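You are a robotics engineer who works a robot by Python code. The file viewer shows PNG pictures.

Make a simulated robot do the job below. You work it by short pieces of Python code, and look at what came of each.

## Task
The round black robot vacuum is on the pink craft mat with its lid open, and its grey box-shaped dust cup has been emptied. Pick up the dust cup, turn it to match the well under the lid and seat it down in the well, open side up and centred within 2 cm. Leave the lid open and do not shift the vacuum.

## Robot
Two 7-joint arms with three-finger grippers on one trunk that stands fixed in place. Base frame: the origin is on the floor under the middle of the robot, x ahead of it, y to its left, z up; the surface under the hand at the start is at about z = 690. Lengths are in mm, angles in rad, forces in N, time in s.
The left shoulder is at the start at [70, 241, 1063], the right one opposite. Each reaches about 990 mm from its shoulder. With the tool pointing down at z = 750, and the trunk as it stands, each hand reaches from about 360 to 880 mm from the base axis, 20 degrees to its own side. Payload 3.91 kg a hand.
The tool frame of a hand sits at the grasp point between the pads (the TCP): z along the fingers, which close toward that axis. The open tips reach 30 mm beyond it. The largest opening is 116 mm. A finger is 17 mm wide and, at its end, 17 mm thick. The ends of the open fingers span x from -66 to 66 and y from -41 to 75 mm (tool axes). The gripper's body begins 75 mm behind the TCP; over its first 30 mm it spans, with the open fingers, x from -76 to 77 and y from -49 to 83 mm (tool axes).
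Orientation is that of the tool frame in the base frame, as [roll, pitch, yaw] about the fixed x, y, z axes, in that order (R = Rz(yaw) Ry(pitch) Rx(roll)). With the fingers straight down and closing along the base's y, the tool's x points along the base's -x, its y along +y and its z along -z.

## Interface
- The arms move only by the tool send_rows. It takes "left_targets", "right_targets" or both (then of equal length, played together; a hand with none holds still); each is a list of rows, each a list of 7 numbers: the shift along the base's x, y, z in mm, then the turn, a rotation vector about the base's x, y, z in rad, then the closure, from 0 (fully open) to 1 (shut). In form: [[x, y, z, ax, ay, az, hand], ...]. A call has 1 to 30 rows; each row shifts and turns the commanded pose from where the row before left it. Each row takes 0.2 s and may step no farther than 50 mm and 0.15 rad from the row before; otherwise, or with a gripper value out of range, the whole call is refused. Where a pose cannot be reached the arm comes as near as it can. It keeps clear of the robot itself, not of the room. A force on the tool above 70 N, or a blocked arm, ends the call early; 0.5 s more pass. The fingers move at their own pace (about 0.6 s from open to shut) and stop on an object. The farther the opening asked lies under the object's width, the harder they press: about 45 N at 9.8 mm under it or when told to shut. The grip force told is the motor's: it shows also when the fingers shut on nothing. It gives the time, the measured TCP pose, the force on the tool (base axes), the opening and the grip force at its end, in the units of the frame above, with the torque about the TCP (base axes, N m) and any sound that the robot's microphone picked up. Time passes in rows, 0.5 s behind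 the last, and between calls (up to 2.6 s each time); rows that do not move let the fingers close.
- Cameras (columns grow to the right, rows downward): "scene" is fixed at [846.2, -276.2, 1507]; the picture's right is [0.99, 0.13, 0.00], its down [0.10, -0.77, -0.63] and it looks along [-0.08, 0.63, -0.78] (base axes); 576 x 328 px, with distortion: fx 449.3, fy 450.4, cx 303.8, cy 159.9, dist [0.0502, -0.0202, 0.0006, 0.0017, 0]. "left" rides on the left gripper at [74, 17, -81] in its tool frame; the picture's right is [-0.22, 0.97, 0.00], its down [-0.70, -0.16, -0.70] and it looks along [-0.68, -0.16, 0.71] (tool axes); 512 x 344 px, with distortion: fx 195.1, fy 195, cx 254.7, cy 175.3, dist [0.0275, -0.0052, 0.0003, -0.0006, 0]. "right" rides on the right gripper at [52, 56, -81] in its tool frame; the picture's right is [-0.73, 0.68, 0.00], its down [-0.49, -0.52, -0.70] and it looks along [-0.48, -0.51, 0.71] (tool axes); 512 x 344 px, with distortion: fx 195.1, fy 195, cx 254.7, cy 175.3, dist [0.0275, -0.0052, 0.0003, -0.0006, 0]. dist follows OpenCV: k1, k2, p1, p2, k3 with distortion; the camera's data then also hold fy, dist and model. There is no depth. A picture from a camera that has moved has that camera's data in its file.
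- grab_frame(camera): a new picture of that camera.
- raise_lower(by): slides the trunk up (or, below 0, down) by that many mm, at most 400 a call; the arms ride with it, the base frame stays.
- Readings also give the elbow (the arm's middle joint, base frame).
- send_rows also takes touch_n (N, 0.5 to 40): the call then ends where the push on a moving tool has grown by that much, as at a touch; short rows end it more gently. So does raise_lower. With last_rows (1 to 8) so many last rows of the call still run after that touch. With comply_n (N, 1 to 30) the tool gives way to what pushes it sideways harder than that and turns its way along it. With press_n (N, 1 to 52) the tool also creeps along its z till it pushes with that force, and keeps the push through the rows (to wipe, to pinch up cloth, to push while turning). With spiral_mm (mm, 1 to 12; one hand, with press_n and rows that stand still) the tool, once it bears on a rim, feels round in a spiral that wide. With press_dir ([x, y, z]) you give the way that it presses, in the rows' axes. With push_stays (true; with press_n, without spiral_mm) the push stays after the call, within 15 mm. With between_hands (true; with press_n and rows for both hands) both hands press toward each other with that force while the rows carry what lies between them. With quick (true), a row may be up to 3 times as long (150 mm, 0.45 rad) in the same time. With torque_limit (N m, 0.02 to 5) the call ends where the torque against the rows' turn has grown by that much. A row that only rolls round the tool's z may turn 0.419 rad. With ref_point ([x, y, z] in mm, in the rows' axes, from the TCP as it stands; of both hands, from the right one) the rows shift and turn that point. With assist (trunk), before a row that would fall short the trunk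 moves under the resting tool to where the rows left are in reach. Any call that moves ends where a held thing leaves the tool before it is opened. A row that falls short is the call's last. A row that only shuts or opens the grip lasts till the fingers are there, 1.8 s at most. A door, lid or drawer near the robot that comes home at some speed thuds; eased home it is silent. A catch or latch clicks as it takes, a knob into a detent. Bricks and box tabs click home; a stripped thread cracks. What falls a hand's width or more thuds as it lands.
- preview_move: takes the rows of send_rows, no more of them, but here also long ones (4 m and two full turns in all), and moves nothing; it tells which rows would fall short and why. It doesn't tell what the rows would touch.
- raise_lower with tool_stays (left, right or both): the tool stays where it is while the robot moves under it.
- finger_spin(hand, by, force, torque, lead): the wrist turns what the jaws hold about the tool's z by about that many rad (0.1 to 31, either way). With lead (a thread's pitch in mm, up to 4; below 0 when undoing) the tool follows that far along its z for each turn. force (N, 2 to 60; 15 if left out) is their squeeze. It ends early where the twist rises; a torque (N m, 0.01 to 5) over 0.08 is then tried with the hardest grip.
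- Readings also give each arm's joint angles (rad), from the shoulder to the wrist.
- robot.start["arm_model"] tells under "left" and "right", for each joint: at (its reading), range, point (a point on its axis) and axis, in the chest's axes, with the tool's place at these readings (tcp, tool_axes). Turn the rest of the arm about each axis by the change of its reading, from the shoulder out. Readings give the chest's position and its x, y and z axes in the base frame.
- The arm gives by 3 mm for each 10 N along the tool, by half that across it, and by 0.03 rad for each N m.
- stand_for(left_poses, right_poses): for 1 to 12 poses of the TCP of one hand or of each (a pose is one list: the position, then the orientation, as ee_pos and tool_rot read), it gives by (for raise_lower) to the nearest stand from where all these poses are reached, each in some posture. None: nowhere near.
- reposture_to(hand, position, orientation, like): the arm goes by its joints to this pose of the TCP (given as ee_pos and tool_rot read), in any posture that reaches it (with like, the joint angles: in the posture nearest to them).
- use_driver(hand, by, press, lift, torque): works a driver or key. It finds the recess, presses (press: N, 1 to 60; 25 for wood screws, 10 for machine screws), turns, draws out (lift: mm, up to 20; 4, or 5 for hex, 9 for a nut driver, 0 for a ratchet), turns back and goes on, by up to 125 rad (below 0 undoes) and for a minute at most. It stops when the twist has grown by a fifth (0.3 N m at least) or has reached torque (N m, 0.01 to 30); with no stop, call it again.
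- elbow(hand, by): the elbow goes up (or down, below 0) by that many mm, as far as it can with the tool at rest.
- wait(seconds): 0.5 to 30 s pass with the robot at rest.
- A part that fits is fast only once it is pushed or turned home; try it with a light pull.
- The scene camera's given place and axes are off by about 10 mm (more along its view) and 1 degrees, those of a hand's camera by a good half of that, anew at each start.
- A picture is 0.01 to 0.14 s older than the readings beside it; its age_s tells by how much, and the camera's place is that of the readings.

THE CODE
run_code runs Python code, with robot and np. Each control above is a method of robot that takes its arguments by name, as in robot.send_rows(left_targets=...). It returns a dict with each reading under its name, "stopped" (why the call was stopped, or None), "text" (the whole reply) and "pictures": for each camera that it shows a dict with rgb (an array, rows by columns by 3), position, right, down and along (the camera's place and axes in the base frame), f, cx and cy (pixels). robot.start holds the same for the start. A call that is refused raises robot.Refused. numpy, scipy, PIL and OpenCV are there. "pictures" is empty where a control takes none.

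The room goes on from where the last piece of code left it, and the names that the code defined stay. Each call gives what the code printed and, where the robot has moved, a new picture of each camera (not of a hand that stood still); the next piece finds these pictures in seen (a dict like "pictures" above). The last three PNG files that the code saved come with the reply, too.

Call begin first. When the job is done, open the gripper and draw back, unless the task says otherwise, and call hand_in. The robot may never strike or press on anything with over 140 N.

Request:
begin()

```text
The code runs in /workdir/runs/start0.
t: 0.0
left_ee_pos: [597.6, 384.6, 1029.9]
left_tool_rot: [-3.141, 0.0, 3.141]
left_force: [-0.8, 0.3, -0.2]
left_ft_torque: [0.01, 0.02, 0.0]
left_gripper_width: 115.9
left_finger_force: 0.0
left_joint angles: [2.756, 0.11, -0.243, 1.602, 0.368, -1.34, 0.115]
left_elbow: [235.5, 288.0, 1392.9]
right_ee_pos: [684.1, -37.7, 900.3]
right_tool_rot: [-3.139, 0.001, 3.14]
right_force: [-0.2, -0.7, -0.5]
right_ft_torque: [0.01, -0.04, 0.0]
right_gripper_width: 116.1
right_finger_force: 0.1
right_joint angles: [2.325, -0.103, 0.389, 1.295, 0.094, -1.241, 0.81]
right_elbow: [357.4, -190.7, 1292.9]
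trunk travel left (down, up): [-600.0, 240.0]
chest position: [5.0, 0.4, 1063.6]
chest axes: [[1.0, -0.0004, -0.0044], [0.0004, 1.0, -0.001], [0.0044, 0.001, 1.0]]
at 0 s; pictures: scene, right, left
```

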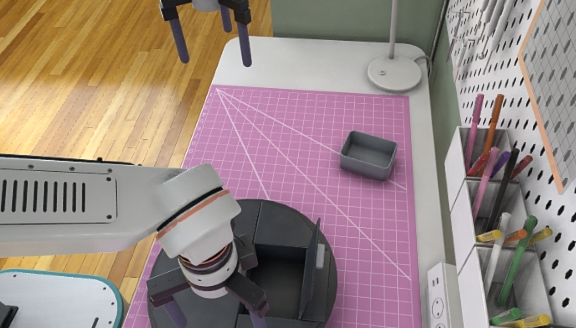

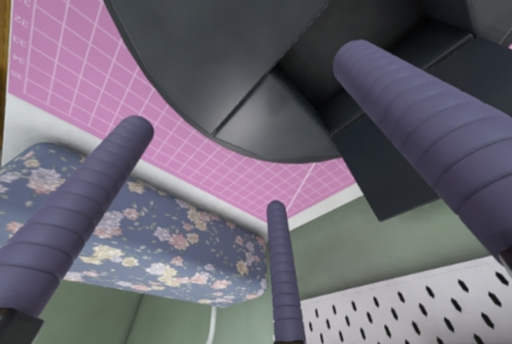

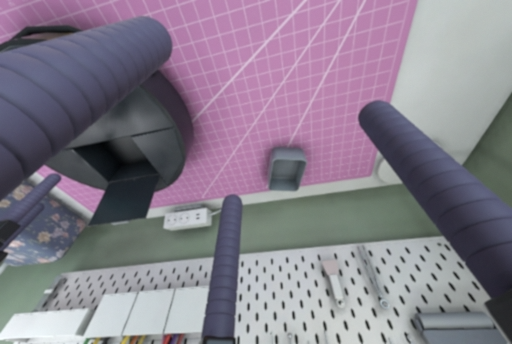

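```python
import numpy as np, cv2
from PIL import Image
s=robot.start
print(s.keys())
for k,v in s['pictures'].items():
    print(k,{a:(b if a!='rgb' else b.shape) for a,b in v.items()})
print(s['arm_model'])
def save(p,name,sc=3,crop=None):
    im=p['rgb'] if isinstance(p,dict) else p
    if crop: im=im[crop[1]:crop[3],crop[0]:crop[2]]
    im=cv2.resize(np.ascontiguousarray(im),None,fx=sc,fy=sc,interpolation=cv2.INTER_CUBIC)
    Image.fromarray(im).save(name)
for k,v in s['pictures'].items(): save(v,k+'0.png')
```

```text
dict_keys(['stopped', 'text', 't', 'left_ee_pos', 'left_tool_rot', 'left_force', 'left_ft_torque', 'left_gripper_width', 'left_finger_force', 'left_joint angles', 'left_elbow', 'right_ee_pos', 'right_tool_rot', 'right_force', 'right_ft_torque', 'right_gripper_width', 'right_finger_force', 'right_joint angles', 'right_elbow', 'trunk travel left (down, up)', 'chest position', 'chest axes', 'pictures', 'arm_model'])
scene {'position': array([ 846.2, -276.2, 1507. ]), 'right': array([0.9916, 0.1293, 0.    ]), 'down': array([ 0.1003, -0.7688, -0.6316]), 'along': array([-0.0817,  0.6263, -0.7753]), 'f': 449.3, 'cx': 303.8, 'cy': 159.9, 'fy': 450.4, 'dist': array([ 0.0502, -0.0202,  0.0006,  0.0017,  0.    ]), 'model': 'radial', 'age_s': 0.023, 'rgb': (328, 576, 3)}
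right {'position': array([632.3,  17.9, 980.9]), 'right': array([7.330e-01, 6.802e-01, 5.000e-04]), 'down': array([ 0.4862, -0.5245,  0.6989]), 'along': array([ 0.4756, -0.5122, -0.7152]), 'f': 195.1, 'cx': 254.7, 'cy': 175.3, 'fy': 195.0, 'dist': array([ 0.0275, -0.0052,  0.0003, -0.0006,  0.    ]), 'model': 'radial', 'age_s': 0.049, 'rgb': (344, 512, 3)}
left {'position': array([ 522.6,  403.6, 1110.3]), 'right': array([ 0.224 ,  0.9746, -0.0014]), 'down': array([ 0.6975, -0.1593,  0.6987]), 'along': array([ 0.6807, -0.1575, -0.7154]), 'f': 195.1, 'cx': 254.7, 'cy': 175.3, 'fy': 195.0, 'dist': array([ 0.0275, -0.0052,  0.0003, -0.0006,  0.    ]), 'model': 'radial', 'age_s': 0.035, 'rgb': (344, 512, 3)}
{'left': {'at': [2.75657, 0.10996, -0.24208, 1.60204, 0.36914, -1.34111, 0.11554], 'range': [[-1.15192, 2.96706], [-0.40143, 2.56563], [-2.56563, 2.56563], [0.03491, 2.51327], [-2.86234, 2.86234], [-2.86234, 2.86234], [-3.00197, 3.00197]], 'point': [[65.4, 164.0, 0.8], [65.4, 239.9, 0.9], [106.4, 252.0, 103.4], [231.1, 287.9, 330.0], [353.7, 321.0, 308.0], [586.9, 383.3, 198.4], [587.4, 383.4, 143.4]], 'axis': [[0.0, -1.0, -0.001], [-0.9284, -0.0004, 0.3716], [-0.3693, -0.1087, -0.9229], [-0.2621, 0.965, -0.0088], [-0.8796, -0.2351, 0.4135], [-0.1043, -0.8607, 0.4983], [-0.0081, -0.0012, 1.0]], 'slides': [False, False, False, False, False, False, False], 'tcp': [588.7, 383.6, -26.6], 'tool_axes': [[-1.0, 0.0005, -0.0081], [0.0005, 1.0, 0.0012], [0.0081, 0.0012, -1.0]]}, 'right': {'at': [2.32391, -0.10245, 0.38973, 1.29556, 0.09477, -1.24093, 0.80983], 'range': [[-1.15192, 2.96706], [-0.40143, 2.56563], [-2.56563, 2.56563], [0.03491, 2.51327], [-2.86234, 2.86234], [-2.86234, 2.86234], [-3.00197, 3.00197]], 'point': [[65.4, -166.2, 0.5], [65.4, -242.1, 0.4], [145.6, -230.8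, 76.3], [352.6, -192.2, 230.7], [467.3, -143.4, 197.6], [674.4, -39.5, 68.7], [674.8, -39.5, 13.7]], 'axis': [[0.0, -1.0, -0.001], [0.6871, 0.0008, -0.7266], [0.7227, 0.1016, 0.6836], [-0.3298, 0.92, 0.2119], [0.7809, 0.392, -0.4863], [0.6314, -0.5966, -0.4954], [0.0083, 0.0008, -1.0]], 'slides': [False, False, False, False, False, False, False], 'tcp': [676.2, -39.3, -156.3], 'tool_axes': [[-1.0, -0.0003, -0.0083], [-0.0003, 1.0, 0.0008], [0.0083, 0.0008, -1.0]]}}
at 0 s; pictures: scene0.png, right0.png, left0.png
```

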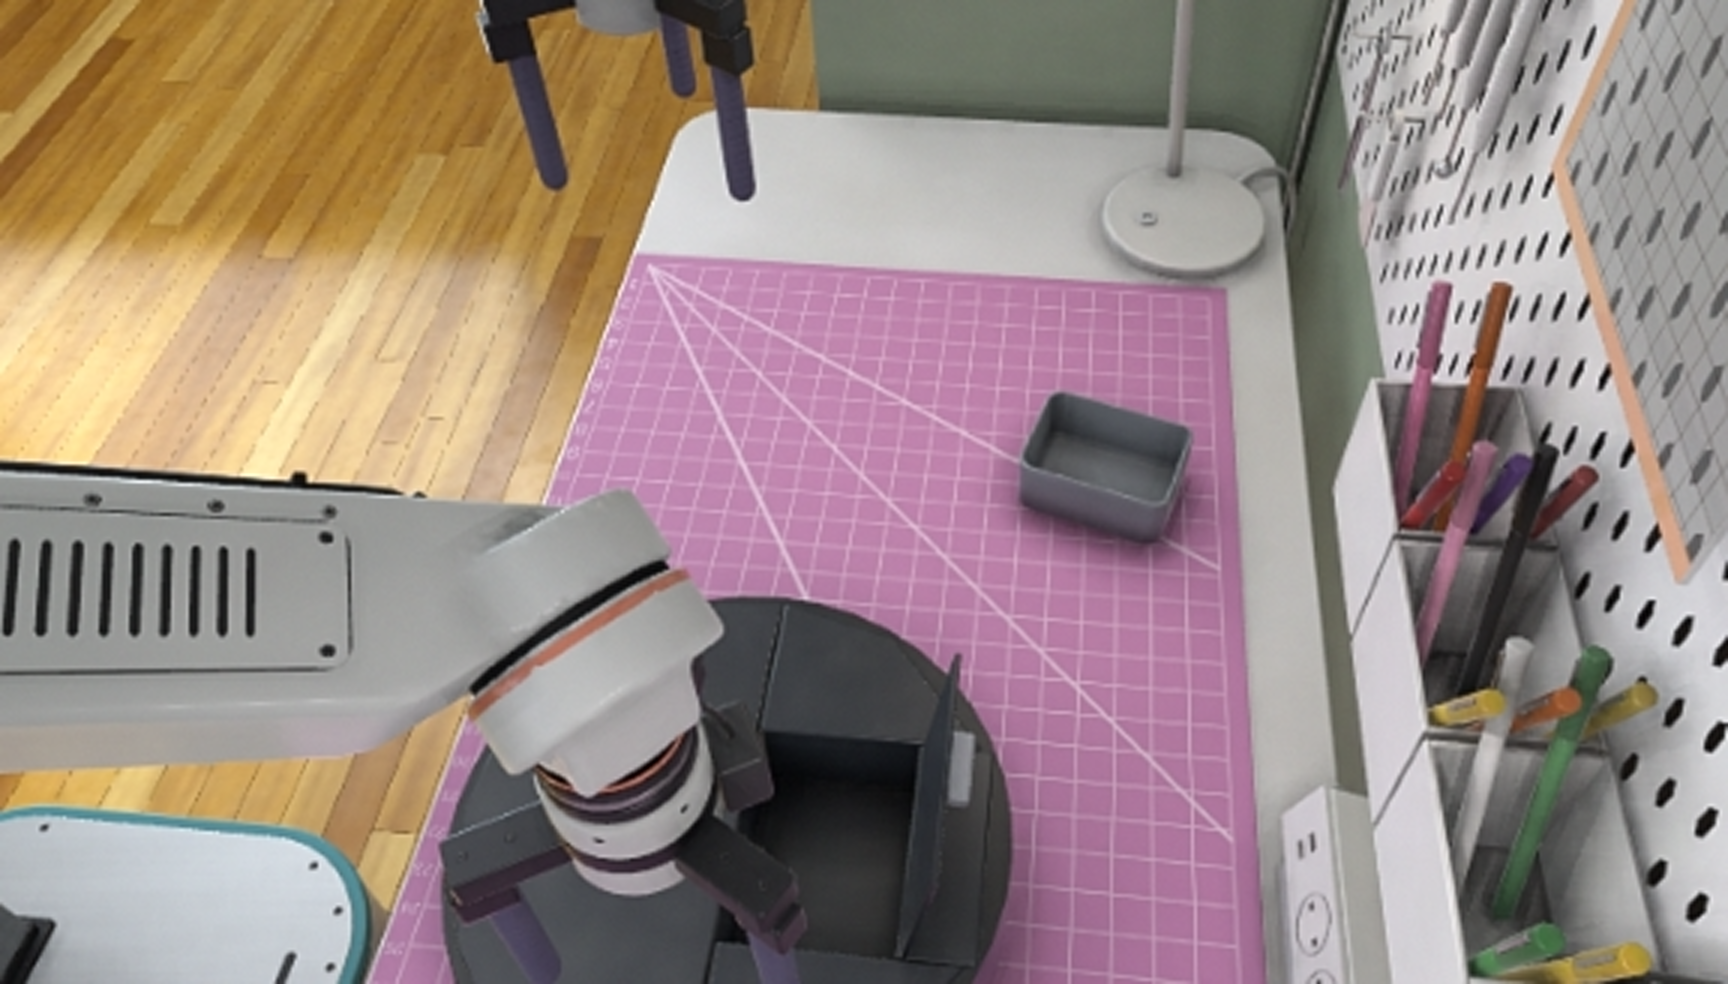

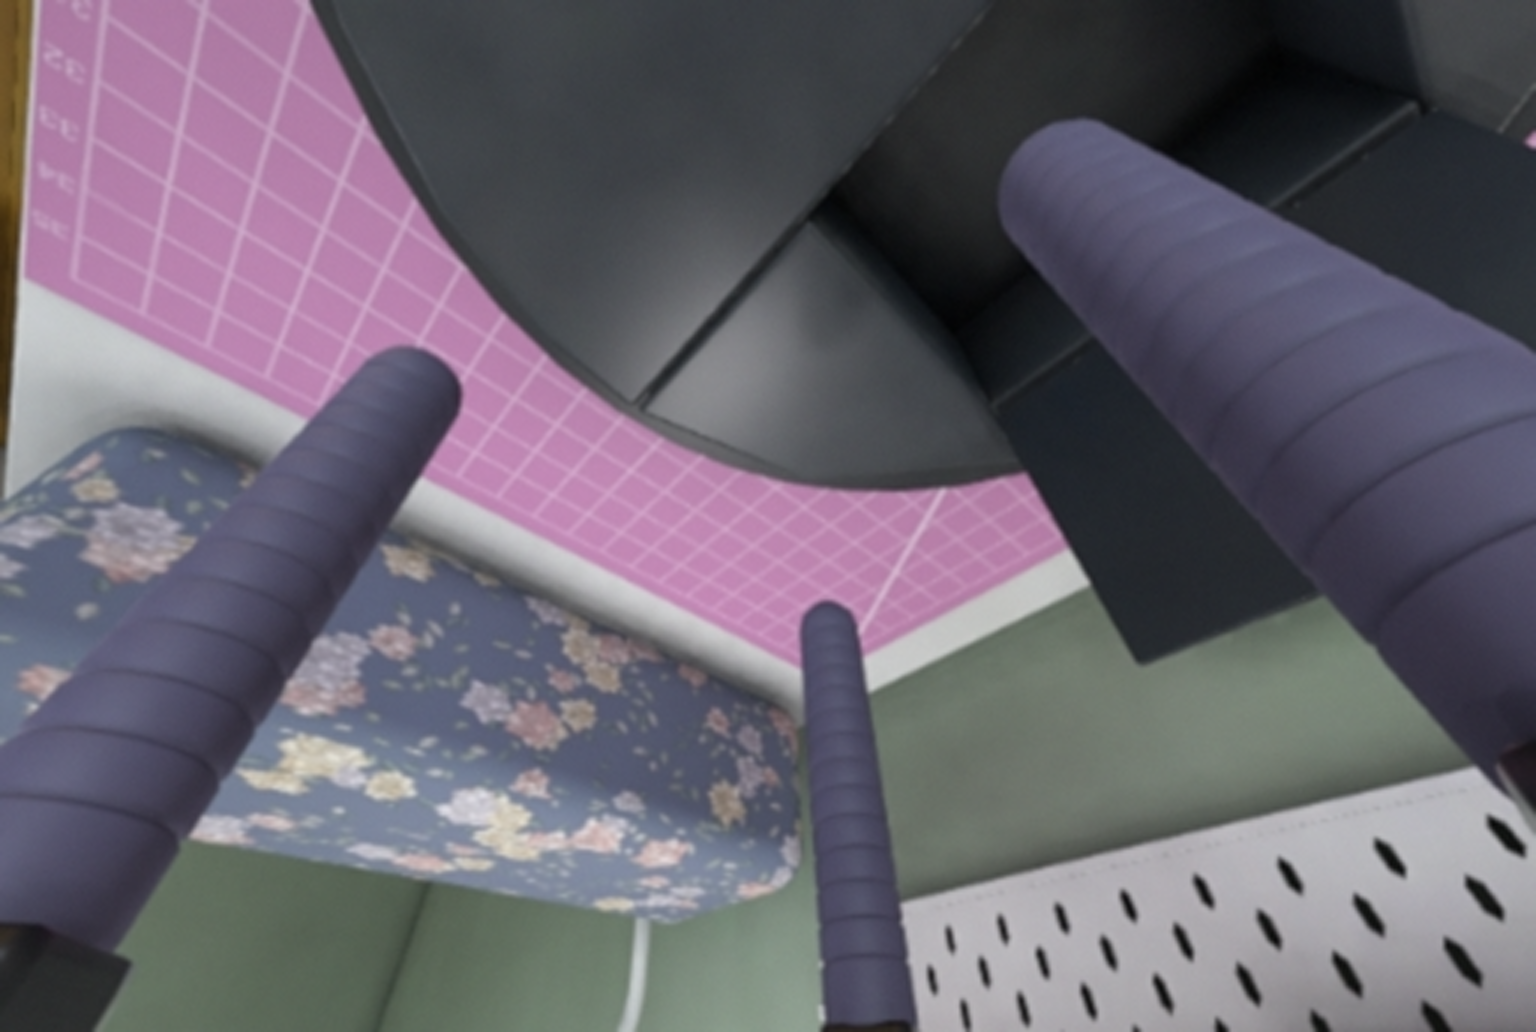

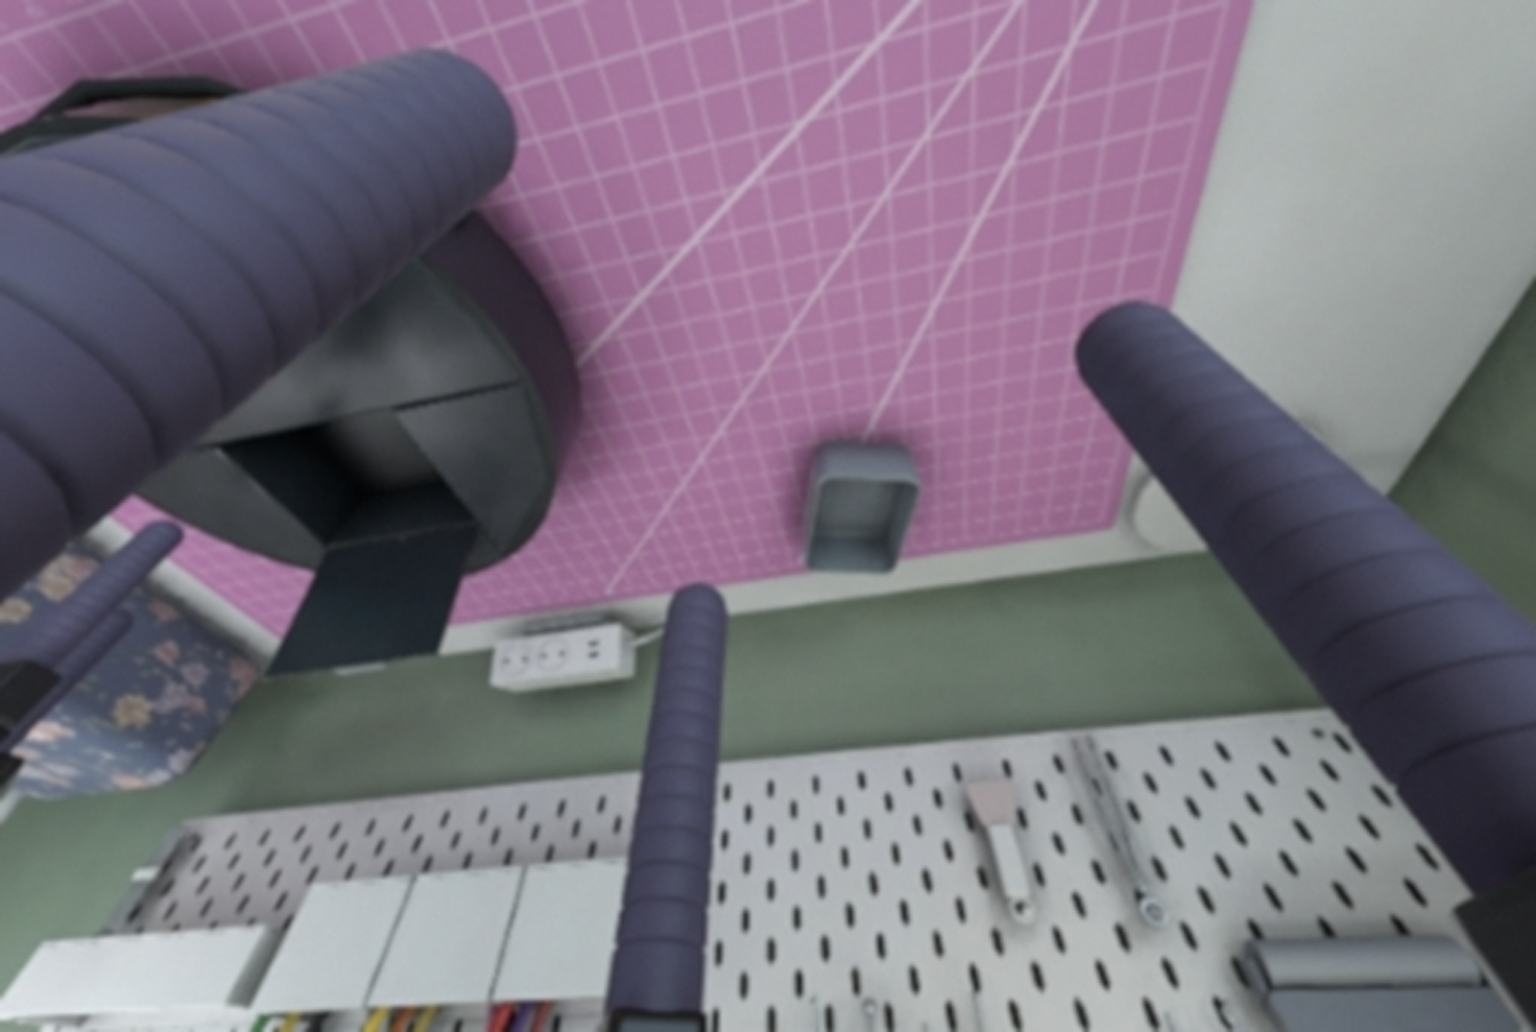

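```python
from scipy.spatial.transform import Rotation as Rot
def K(p): return np.array([[p['f'],0,p['cx']],[0,p.get('fy',p['f']),p['cy']],[0,0,1.]])
def Rc(p): return np.array([p['right'],p['down'],p['along']]).T
def ray(p,u,v):
    n=cv2.undistortPoints(np.array([[[u,v]]],float),K(p),np.array(p['dist'],float))[0,0]
    d=Rc(p)@np.array([n[0],n[1],1.]); return np.array(p['position'],float),d/np.linalg.norm(d)
def onz(p,u,v,z):
    o,d=ray(p,u,v); return o+d*(z-o[2])/d[2]
def proj(p,X):
    X=np.atleast_2d(np.array(X,float)); c=(X-p['position'])@Rc(p)
    return cv2.projectPoints(c.reshape(-1,1,3),np.zeros(3),np.zeros(3),K(p),np.array(p['dist'],float))[0].reshape(-1,2)
def tri(*obs):
    A=np.zeros((3,3));b=np.zeros(3);rs=[]
    for p,u,v in obs:
        o,d=ray(p,u,v);M=np.eye(3)-np.outer(d,d);A+=M;b+=M@o;rs.append((M,o))
    X=np.linalg.solve(A,b); return X.round(1),[round(float(np.linalg.norm(M@(X-o))),1) for M,o in rs]
def q(u,v,sc=3,ox=0,oy=0): return ((u+.5)/sc-.5+ox,(v+.5)/sc-.5+oy)
P0=s['pictures']; S0,L0,R0=P0['scene'],P0['left'],P0['right']
print('cup')
for a,b in [((1055,390),(920,480)),((1196,428),(893,574)),((1165,510),(805,571)),((1017,461),(818,477))]:
    print(tri((S0,*q(*a)),(L0,*q(*b))))
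print('well')
print(tri((S0,*q(762,732)),(L0,*q(397,409))))
print(tri((S0,*q(920,745)),(L0,*q(472,523)),(R0,*q(1420,107))))
print(tri((S0,*q(716,941)),(L0,*q(220,447)),(R0,*q(812,218))))
print(tri((S0,*q(898,953)),(L0,*q(328,546)),(R0,*q(993,405))))
print('lid')
print(tri((S0,*q(960,654)),(L0,*q(440,652))))
print(tri((L0,*q(266,675)),(R0,*q(1141,664))))
print('mat')
print(tri((S0,*q(1226,290)),(L0,*q(1112,529))))
print(tri((S0,*q(1232,838)),(L0,*q(608,594))))
```

```text
cup
(array([863.4, 460. , 726.3]), [0.4, 0.4])
(array([972.2, 428. , 733.1]), [0.2, 0.2])
(array([949.6, 345.2, 732.8]), [0.6, 0.6])
(array([838.5, 377.4, 731.2]), [2.1, 2.1])
well
(array([693.9, 110.4, 764. ]), [8.8, 8.8])
(array([791.3, 111.9, 777.4]), [8.9, 8.8, 6.3])
(array([691. , -20. , 769.8]), [12.6, 10.1, 4.6])
(array([793.1, -17.4, 774.2]), [11.7, 11.1, 2.4])
lid
(array([816.5, 109.1, 880. ]), [6.3, 6.3])
(array([798.2, -13.5, 890.5]), [3.1, 3.1])
mat
(array([1009.2,  649.9,  680.1]), [3.8, 3.8])
(array([996. , 115. , 687.8]), [6.3, 6.3])
at 0 s; pictures: none, as the robot has not moved
```

```python
last=dict(s)
def upd(r):
    global last
    for k,v in r.items():
        if k!='pictures': last[k]=v
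    return r
def pose(h): return np.array(last[h+'_ee_pos'],float), Rot.from_euler('xyz',last[h+'_tool_rot'])
grip={'left':0.,'right':0.}
def mkrows(h,pos=None,R=None,g=None,step=25,astep=0.1,n=None,frm=None):
    p0,R0_=pose(h) if frm is None else frm
    d=np.zeros(3) if pos is None else np.array(pos,float)-p0
    rv=np.zeros(3) if R is None else (R*R0_.inv()).as_rotvec()
    if n is None: n=int(max(1,np.ceil(np.linalg.norm(d)/step),np.ceil(np.linalg.norm(rv)/astep)))
    g=grip[h] if g is None else g
    return [[*map(float,d/n),*map(float,rv/n),float(g)] for i in range(n)]
def rep(h):
    print(h,'pos',last[h+'_ee_pos'],'rot',last[h+'_tool_rot'],'F',last[h+'_force'],'T',last[h+'_ft_torque'],'w',last[h+'_gripper_width'],'gf',last[h+'_finger_force'],'j',last[h+'_joint angles'],'elb',last[h+'_elbow'],'stopped',last['stopped'])
def move(h,pos=None,R=None,g=None,step=25,astep=0.1,n=None,**kw):
    rows=mkrows(h,pos,R,g,step,astep,n)
    if g is not None: grip[h]=g
    for i in range(0,len(rows),30):
        r=upd(robot.send_rows(**{h+'_targets':rows[i:i+30]},**kw))
        if r['stopped']: print(r['text']); break
    rep(h); return r
def snap(c):
    r=robot.grab_frame(camera=c); return r['pictures'][c]
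r=move('right',[640,-20,1000])
R1=snap('right')
r=move('right',[520,-40,1020])
print(r['text'])
R2=snap('right'); S1=snap('scene')
save(R1,'a.png');save(R2,'b.png');save(S1,'c.png')
```

```text
right pos [638.7, -20.6, 1002.3] rot [-3.139, -0.001, 3.14] F [0.2, 0.4, -0.9] T [0.01, 0.0, 0.0] w 116.1 gf 0.1 j [2.536, -0.089, 0.447, 1.382, 0.199, -1.393, 0.892] elb [298.7, -190.9, 1348.0] stopped None
right pos [519.8, -40.5, 1018.3] rot [-3.139, -0.001, 3.14] F [-0.8, -0.3, -0.2] T [0.03, -0.01, -0.02] w 116.1 gf 0.0 j [2.829, 0.003, 0.501, 1.808, 0.173, -1.251, 0.911] elb [210.5, -225.4, 1407.1] stopped None
t: 3.8
left_ee_pos: [598.7, 385.6, 1027.9]
left_tool_rot: [-3.139, -0.003, -3.141]
left_force: [-0.2, 0.2, -1.1]
left_ft_torque: [-0.02, -0.03, 0.0]
left_gripper_width: 115.9
left_finger_force: 0.1
left_joint angles: [2.752, 0.112, -0.241, 1.597, 0.37, -1.346, 0.117]
left_elbow: [238.3, 290.3, 1389.2]
right_ee_pos: [519.8, -40.5, 1018.3]
right_tool_rot: [-3.139, -0.001, 3.14]
right_force: [-0.8, -0.3, -0.2]
right_ft_torque: [0.03, -0.01, -0.02]
right_gripper_width: 116.1
right_finger_force: 0.0
right_joint angles: [2.829, 0.003, 0.501, 1.808, 0.173, -1.251, 0.911]
right_elbow: [210.5, -225.4, 1407.1]
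right joints allow a turn about the tool's z of: [1.396, -5.585]
trunk travel left (down, up): [-600.0, 240.0]
chest position: [4.8, 0.4, 1063.4]
chest axes: [[1.0, 0.0, -0.0041], [0.0, 1.0, -0.001], [0.0041, 0.001, 1.0]]
at 4 s; pictures: scene, right, a.png, b.png, c.png
```

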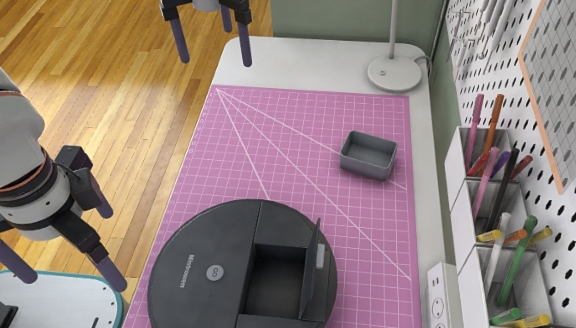

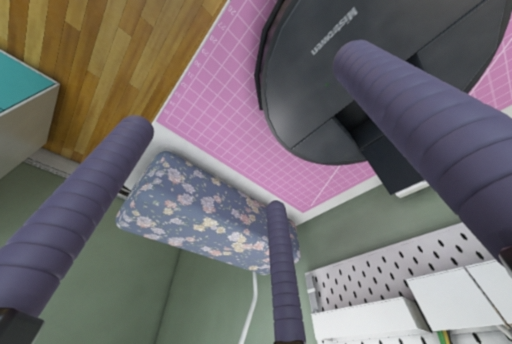

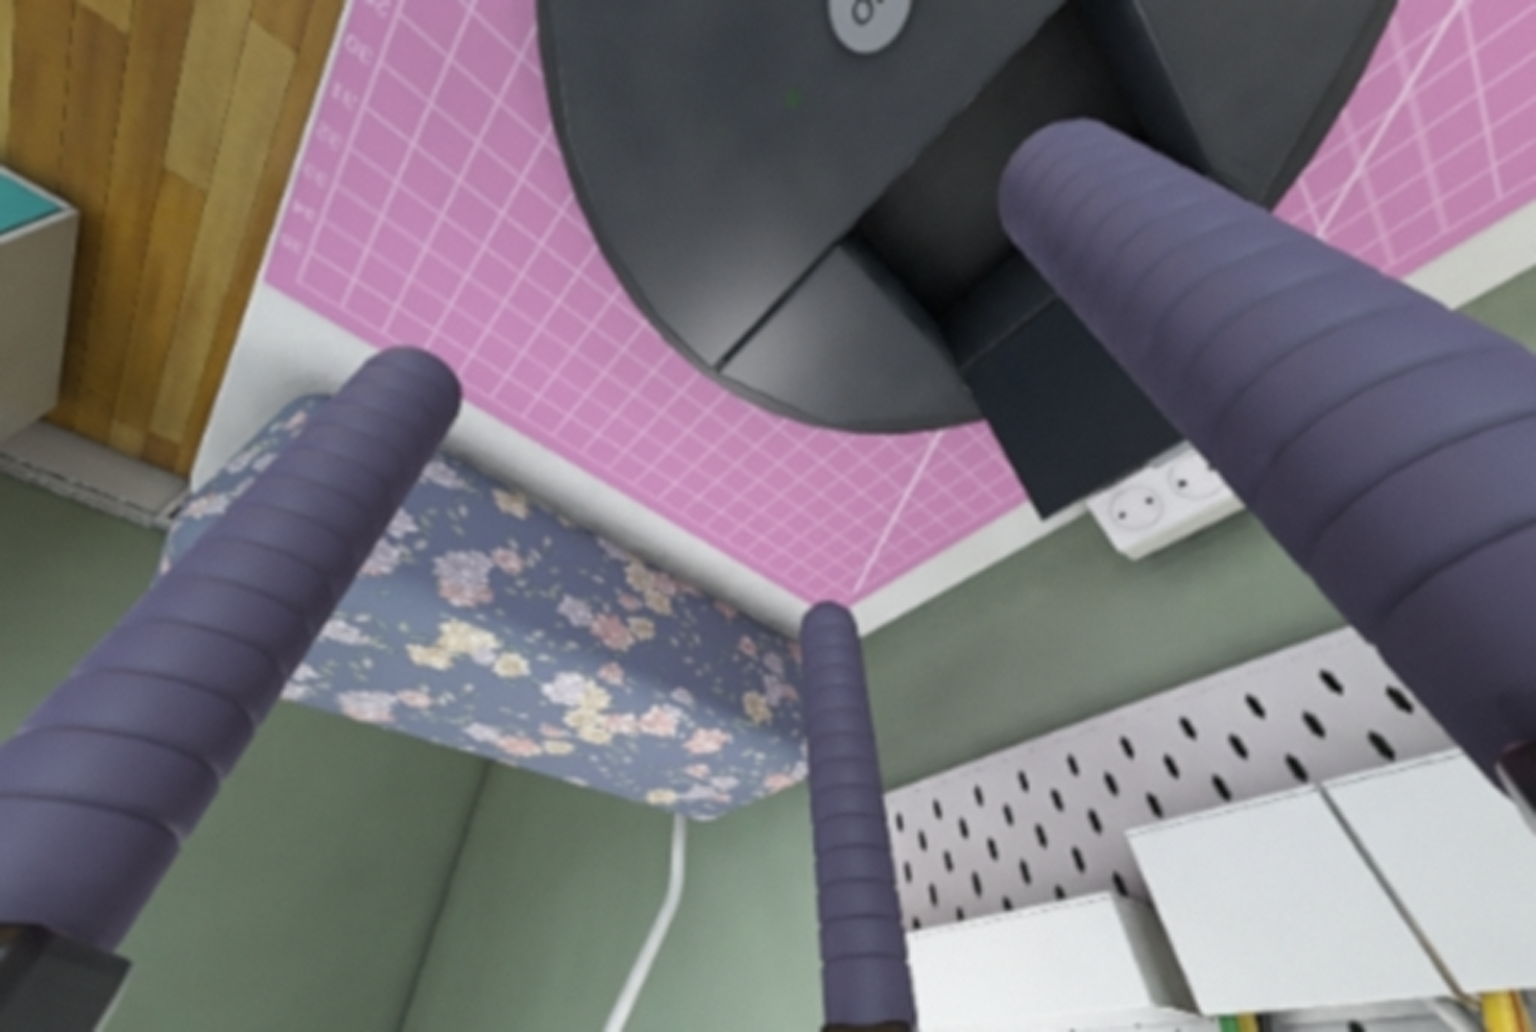

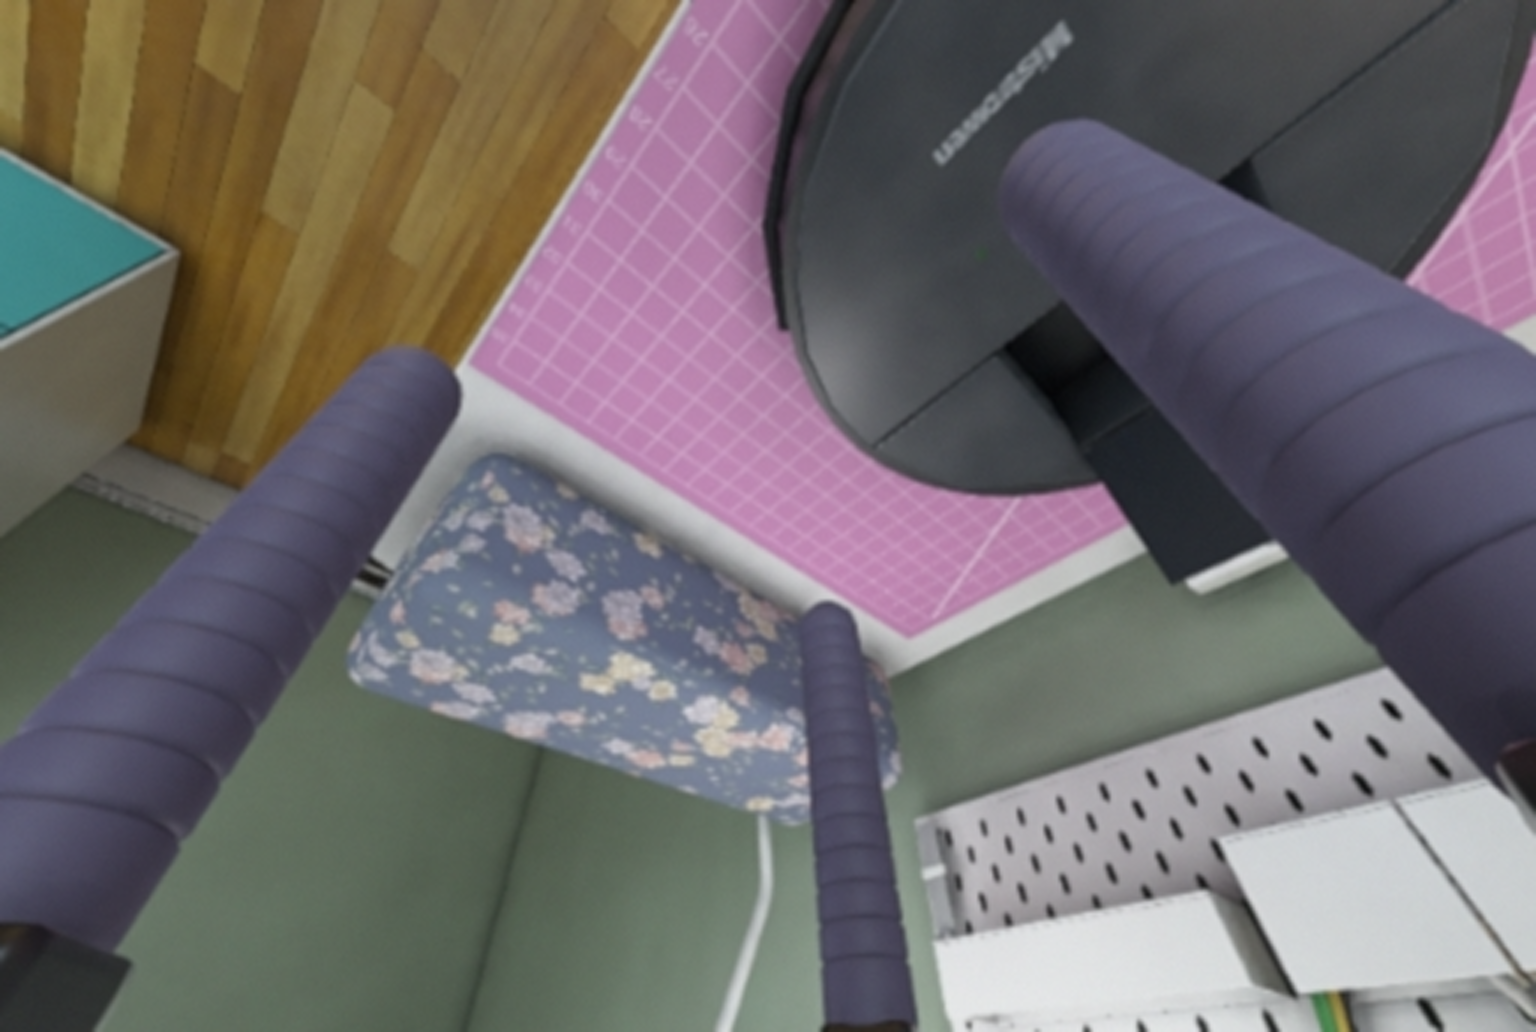

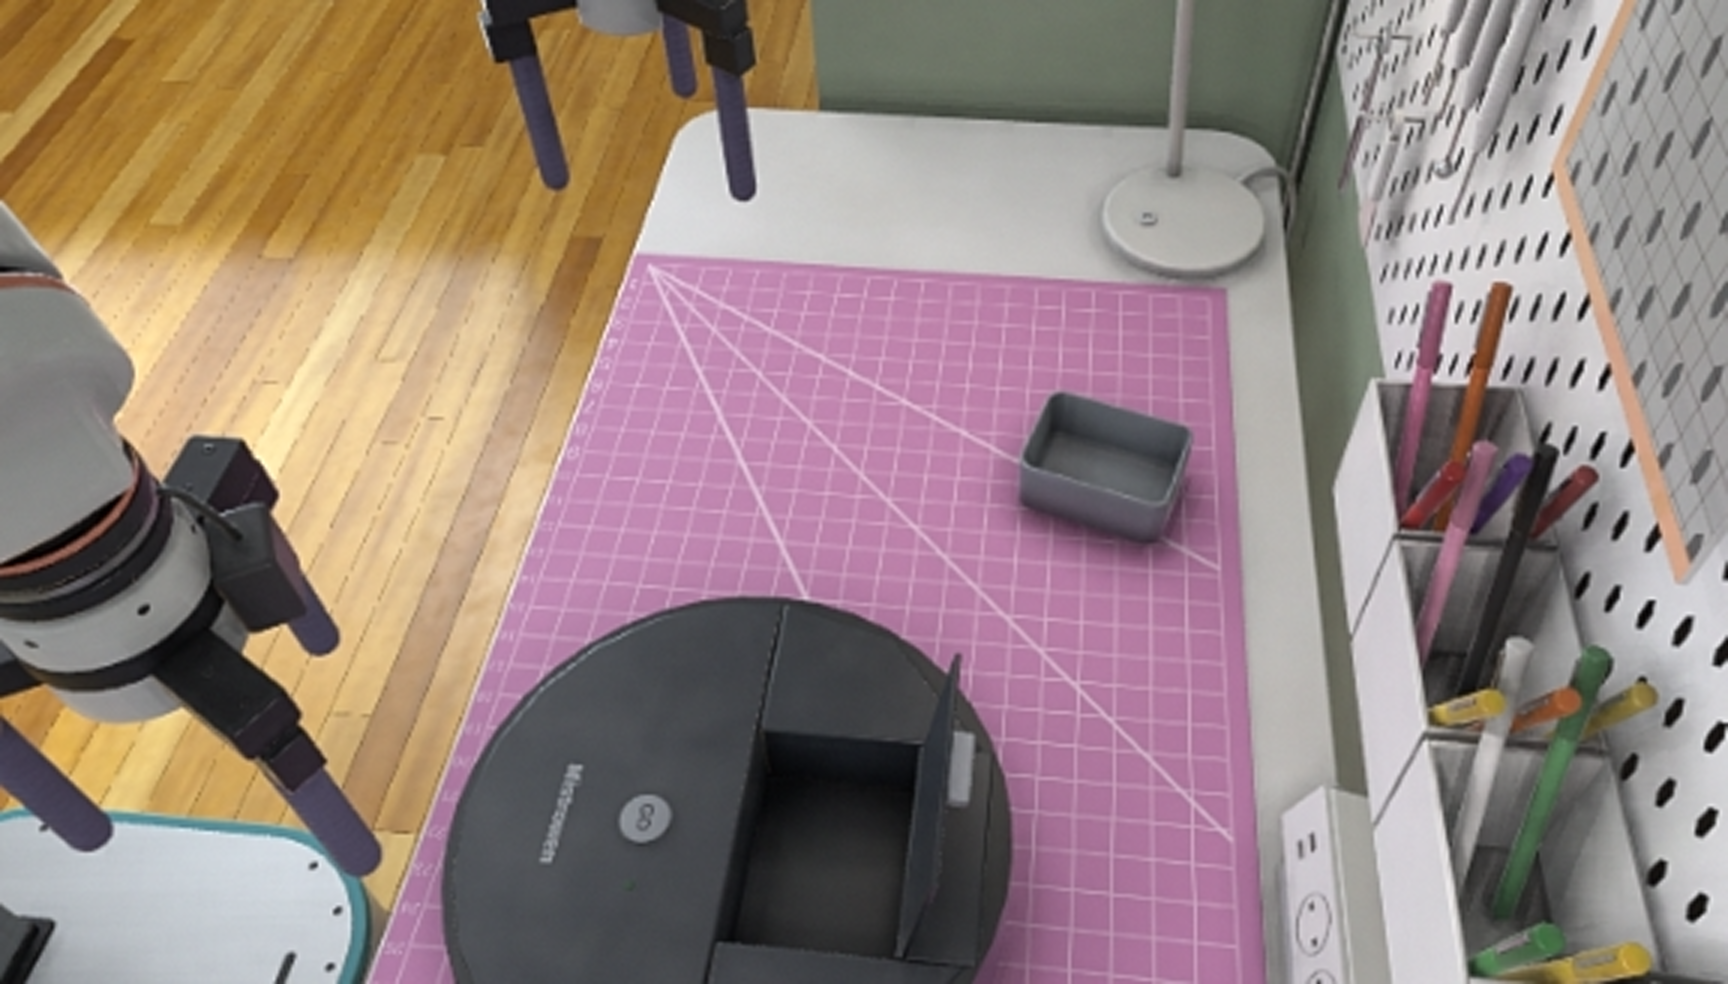

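```python
print(tri((R0,*q(992,405)),(R1,*q(962,371)),(R2,*q(1081,448))))
print(tri((R0,*q(812,218)),(R1,*q(838,243)),(R2,*q(1000,350))))
print(tri((R0,*q(1141,664)),(R1,*q(1043,520)),(R2,*q(1174,583))))
print('mat corner',tri((R0,*q(23,277)),(R1,*q(265,283)),(R2,*q(468,363))))
print('floral',tri((R0,*q(617,905)),(R1,*q(662,797)),(R2,*q(758,803))))
print('floral',tri((R0,*q(345,765)),(R1,*q(470,640)),(R2,*q(627,668))))
print('well floor',tri((R0,*q(950,335)),(R1,*q(940,318)),(R2,*q(1050,398))))
print(robot.preview_move(right_targets=mkrows('right',[480,-300,1060],n=4))['text'])
print(robot.preview_move(left_targets=mkrows('left',[640,80,960],n=4))['text'])
```

```text
(array([789.3, -16.1, 776.6]), [0.8, 0.6, 0.2])
(array([683.2, -15.6, 781.9]), [0.4, 1.7, 1.9])
(array([806.6, -15.7, 888.2]), [1.1, 1.2, 2.1])
mat corner (array([ 458.2, -298.8,  699.3]), [1.0, 2.3, 1.4])
floral (array([ 937.5, -499.2,  842.3]), [2.2, 0.7, 2.8])
floral (array([ 678.4, -378.2,  833.5]), [5.6, 2.3, 3.7])
well floor (array([781.8, -15. , 724.1]), [1.7, 1.7, 0.1])
every row is in reach
every row is in reach
at 4 s; pictures: scene
```

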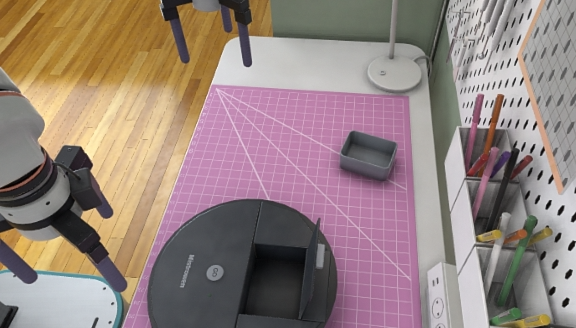

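```python
DOWN=Rot.from_euler('xyz',[np.pi,0,np.pi])
def Rz(d): return Rot.from_euler('z',d,degrees=True)
def Ry(d): return Rot.from_euler('y',d,degrees=True)
def Rx(d): return Rot.from_euler('x',d,degrees=True)
r=move('right',[480,-300,1060])
views=[]
def lview():
    r=upd(robot.wait(seconds=0.5))
    p=snap('left'); p['tcp']=pose('left'); views.append(p); return p
lview()
r=move('left',[740,400,900],DOWN); lview()
r=move('left',[640,250,960],DOWN); lview()
r=move('left',[650,60,950],DOWN); lview()
print(r['text'])
save(views[1],'a.png');save(views[2],'b.png');save(views[3],'c.png')
```

```text
right pos [479.0, -301.0, 1059.6] rot [-3.139, -0.001, 3.14] F [0.0, -0.7, -0.1] T [0.01, 0.0, -0.01] w 116.1 gf 0.1 j [2.972, 0.826, 0.445, 1.995, -0.293, -1.733, 1.143] elb [140.7, -503.6, 1315.6] stopped None
left pos [738.5, 399.5, 900.0] rot [-3.141, -0.001, -3.141] F [-0.1, 0.9, -0.2] T [0.03, 0.02, 0.01] w 115.9 gf 0.1 j [2.229, 0.178, -0.155, 1.072, 0.4, -1.349, 0.138] elb [376.1, 311.6, 1262.6] stopped None
left pos [639.8, 249.7, 960.1] rot [3.137, 0.001, -3.141] F [0.1, -0.4, -0.2] T [0.02, -0.03, 0.05] w 115.9 gf 0.0 j [2.608, -0.049, -0.065, 1.592, 0.412, -1.19, 0.251] elb [285.1, 226.3, 1366.0] stopped None
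left pos [650.6, 58.7, 952.4] rot [-3.14, 0.002, -3.14] F [0.2, -0.7, -0.2] T [-0.01, -0.03, -0.01] w 115.9 gf 0.0 j [2.531, -0.208, 0.215, 1.436, 0.396, -1.248, 0.618] elb [303.0, 157.9, 1340.6] stopped None
t: 16.1
left_ee_pos: [650.6, 58.7, 952.4]
left_tool_rot: [-3.14, 0.002, -3.14]
left_force: [0.2, -0.7, -0.2]
left_ft_torque: [-0.01, -0.03, -0.01]
left_gripper_width: 115.9
left_finger_force: 0.0
left_joint angles: [2.531, -0.208, 0.215, 1.436, 0.396, -1.248, 0.618]
left_elbow: [303.0, 157.9, 1340.6]
right_ee_pos: [478.8, -301.2, 1059.6]
right_tool_rot: [-3.14, -0.001, 3.14]
right_force: [0.1, 1.2, 0.5]
right_ft_torque: [-0.05, 0.03, 0.01]
right_gripper_width: 116.1
right_finger_force: 0.1
right_joint angles: [2.972, 0.826, 0.445, 1.997, -0.293, -1.731, 1.143]
right_elbow: [143.5, -502.5, 1318.9]
left joints allow a turn about the tool's z of: [5.236, -0.349]
trunk travel left (down, up): [-600.0, 240.0]
chest position: [4.1, -0.8, 1064.0]
chest axes: [[1.0, 0.0001, -0.0035], [-0.0001, 1.0, 0.0012], [0.0035, -0.0012, 1.0]]
at 17 s; pictures: scene, right, left, a.png, b.png, c.png
```

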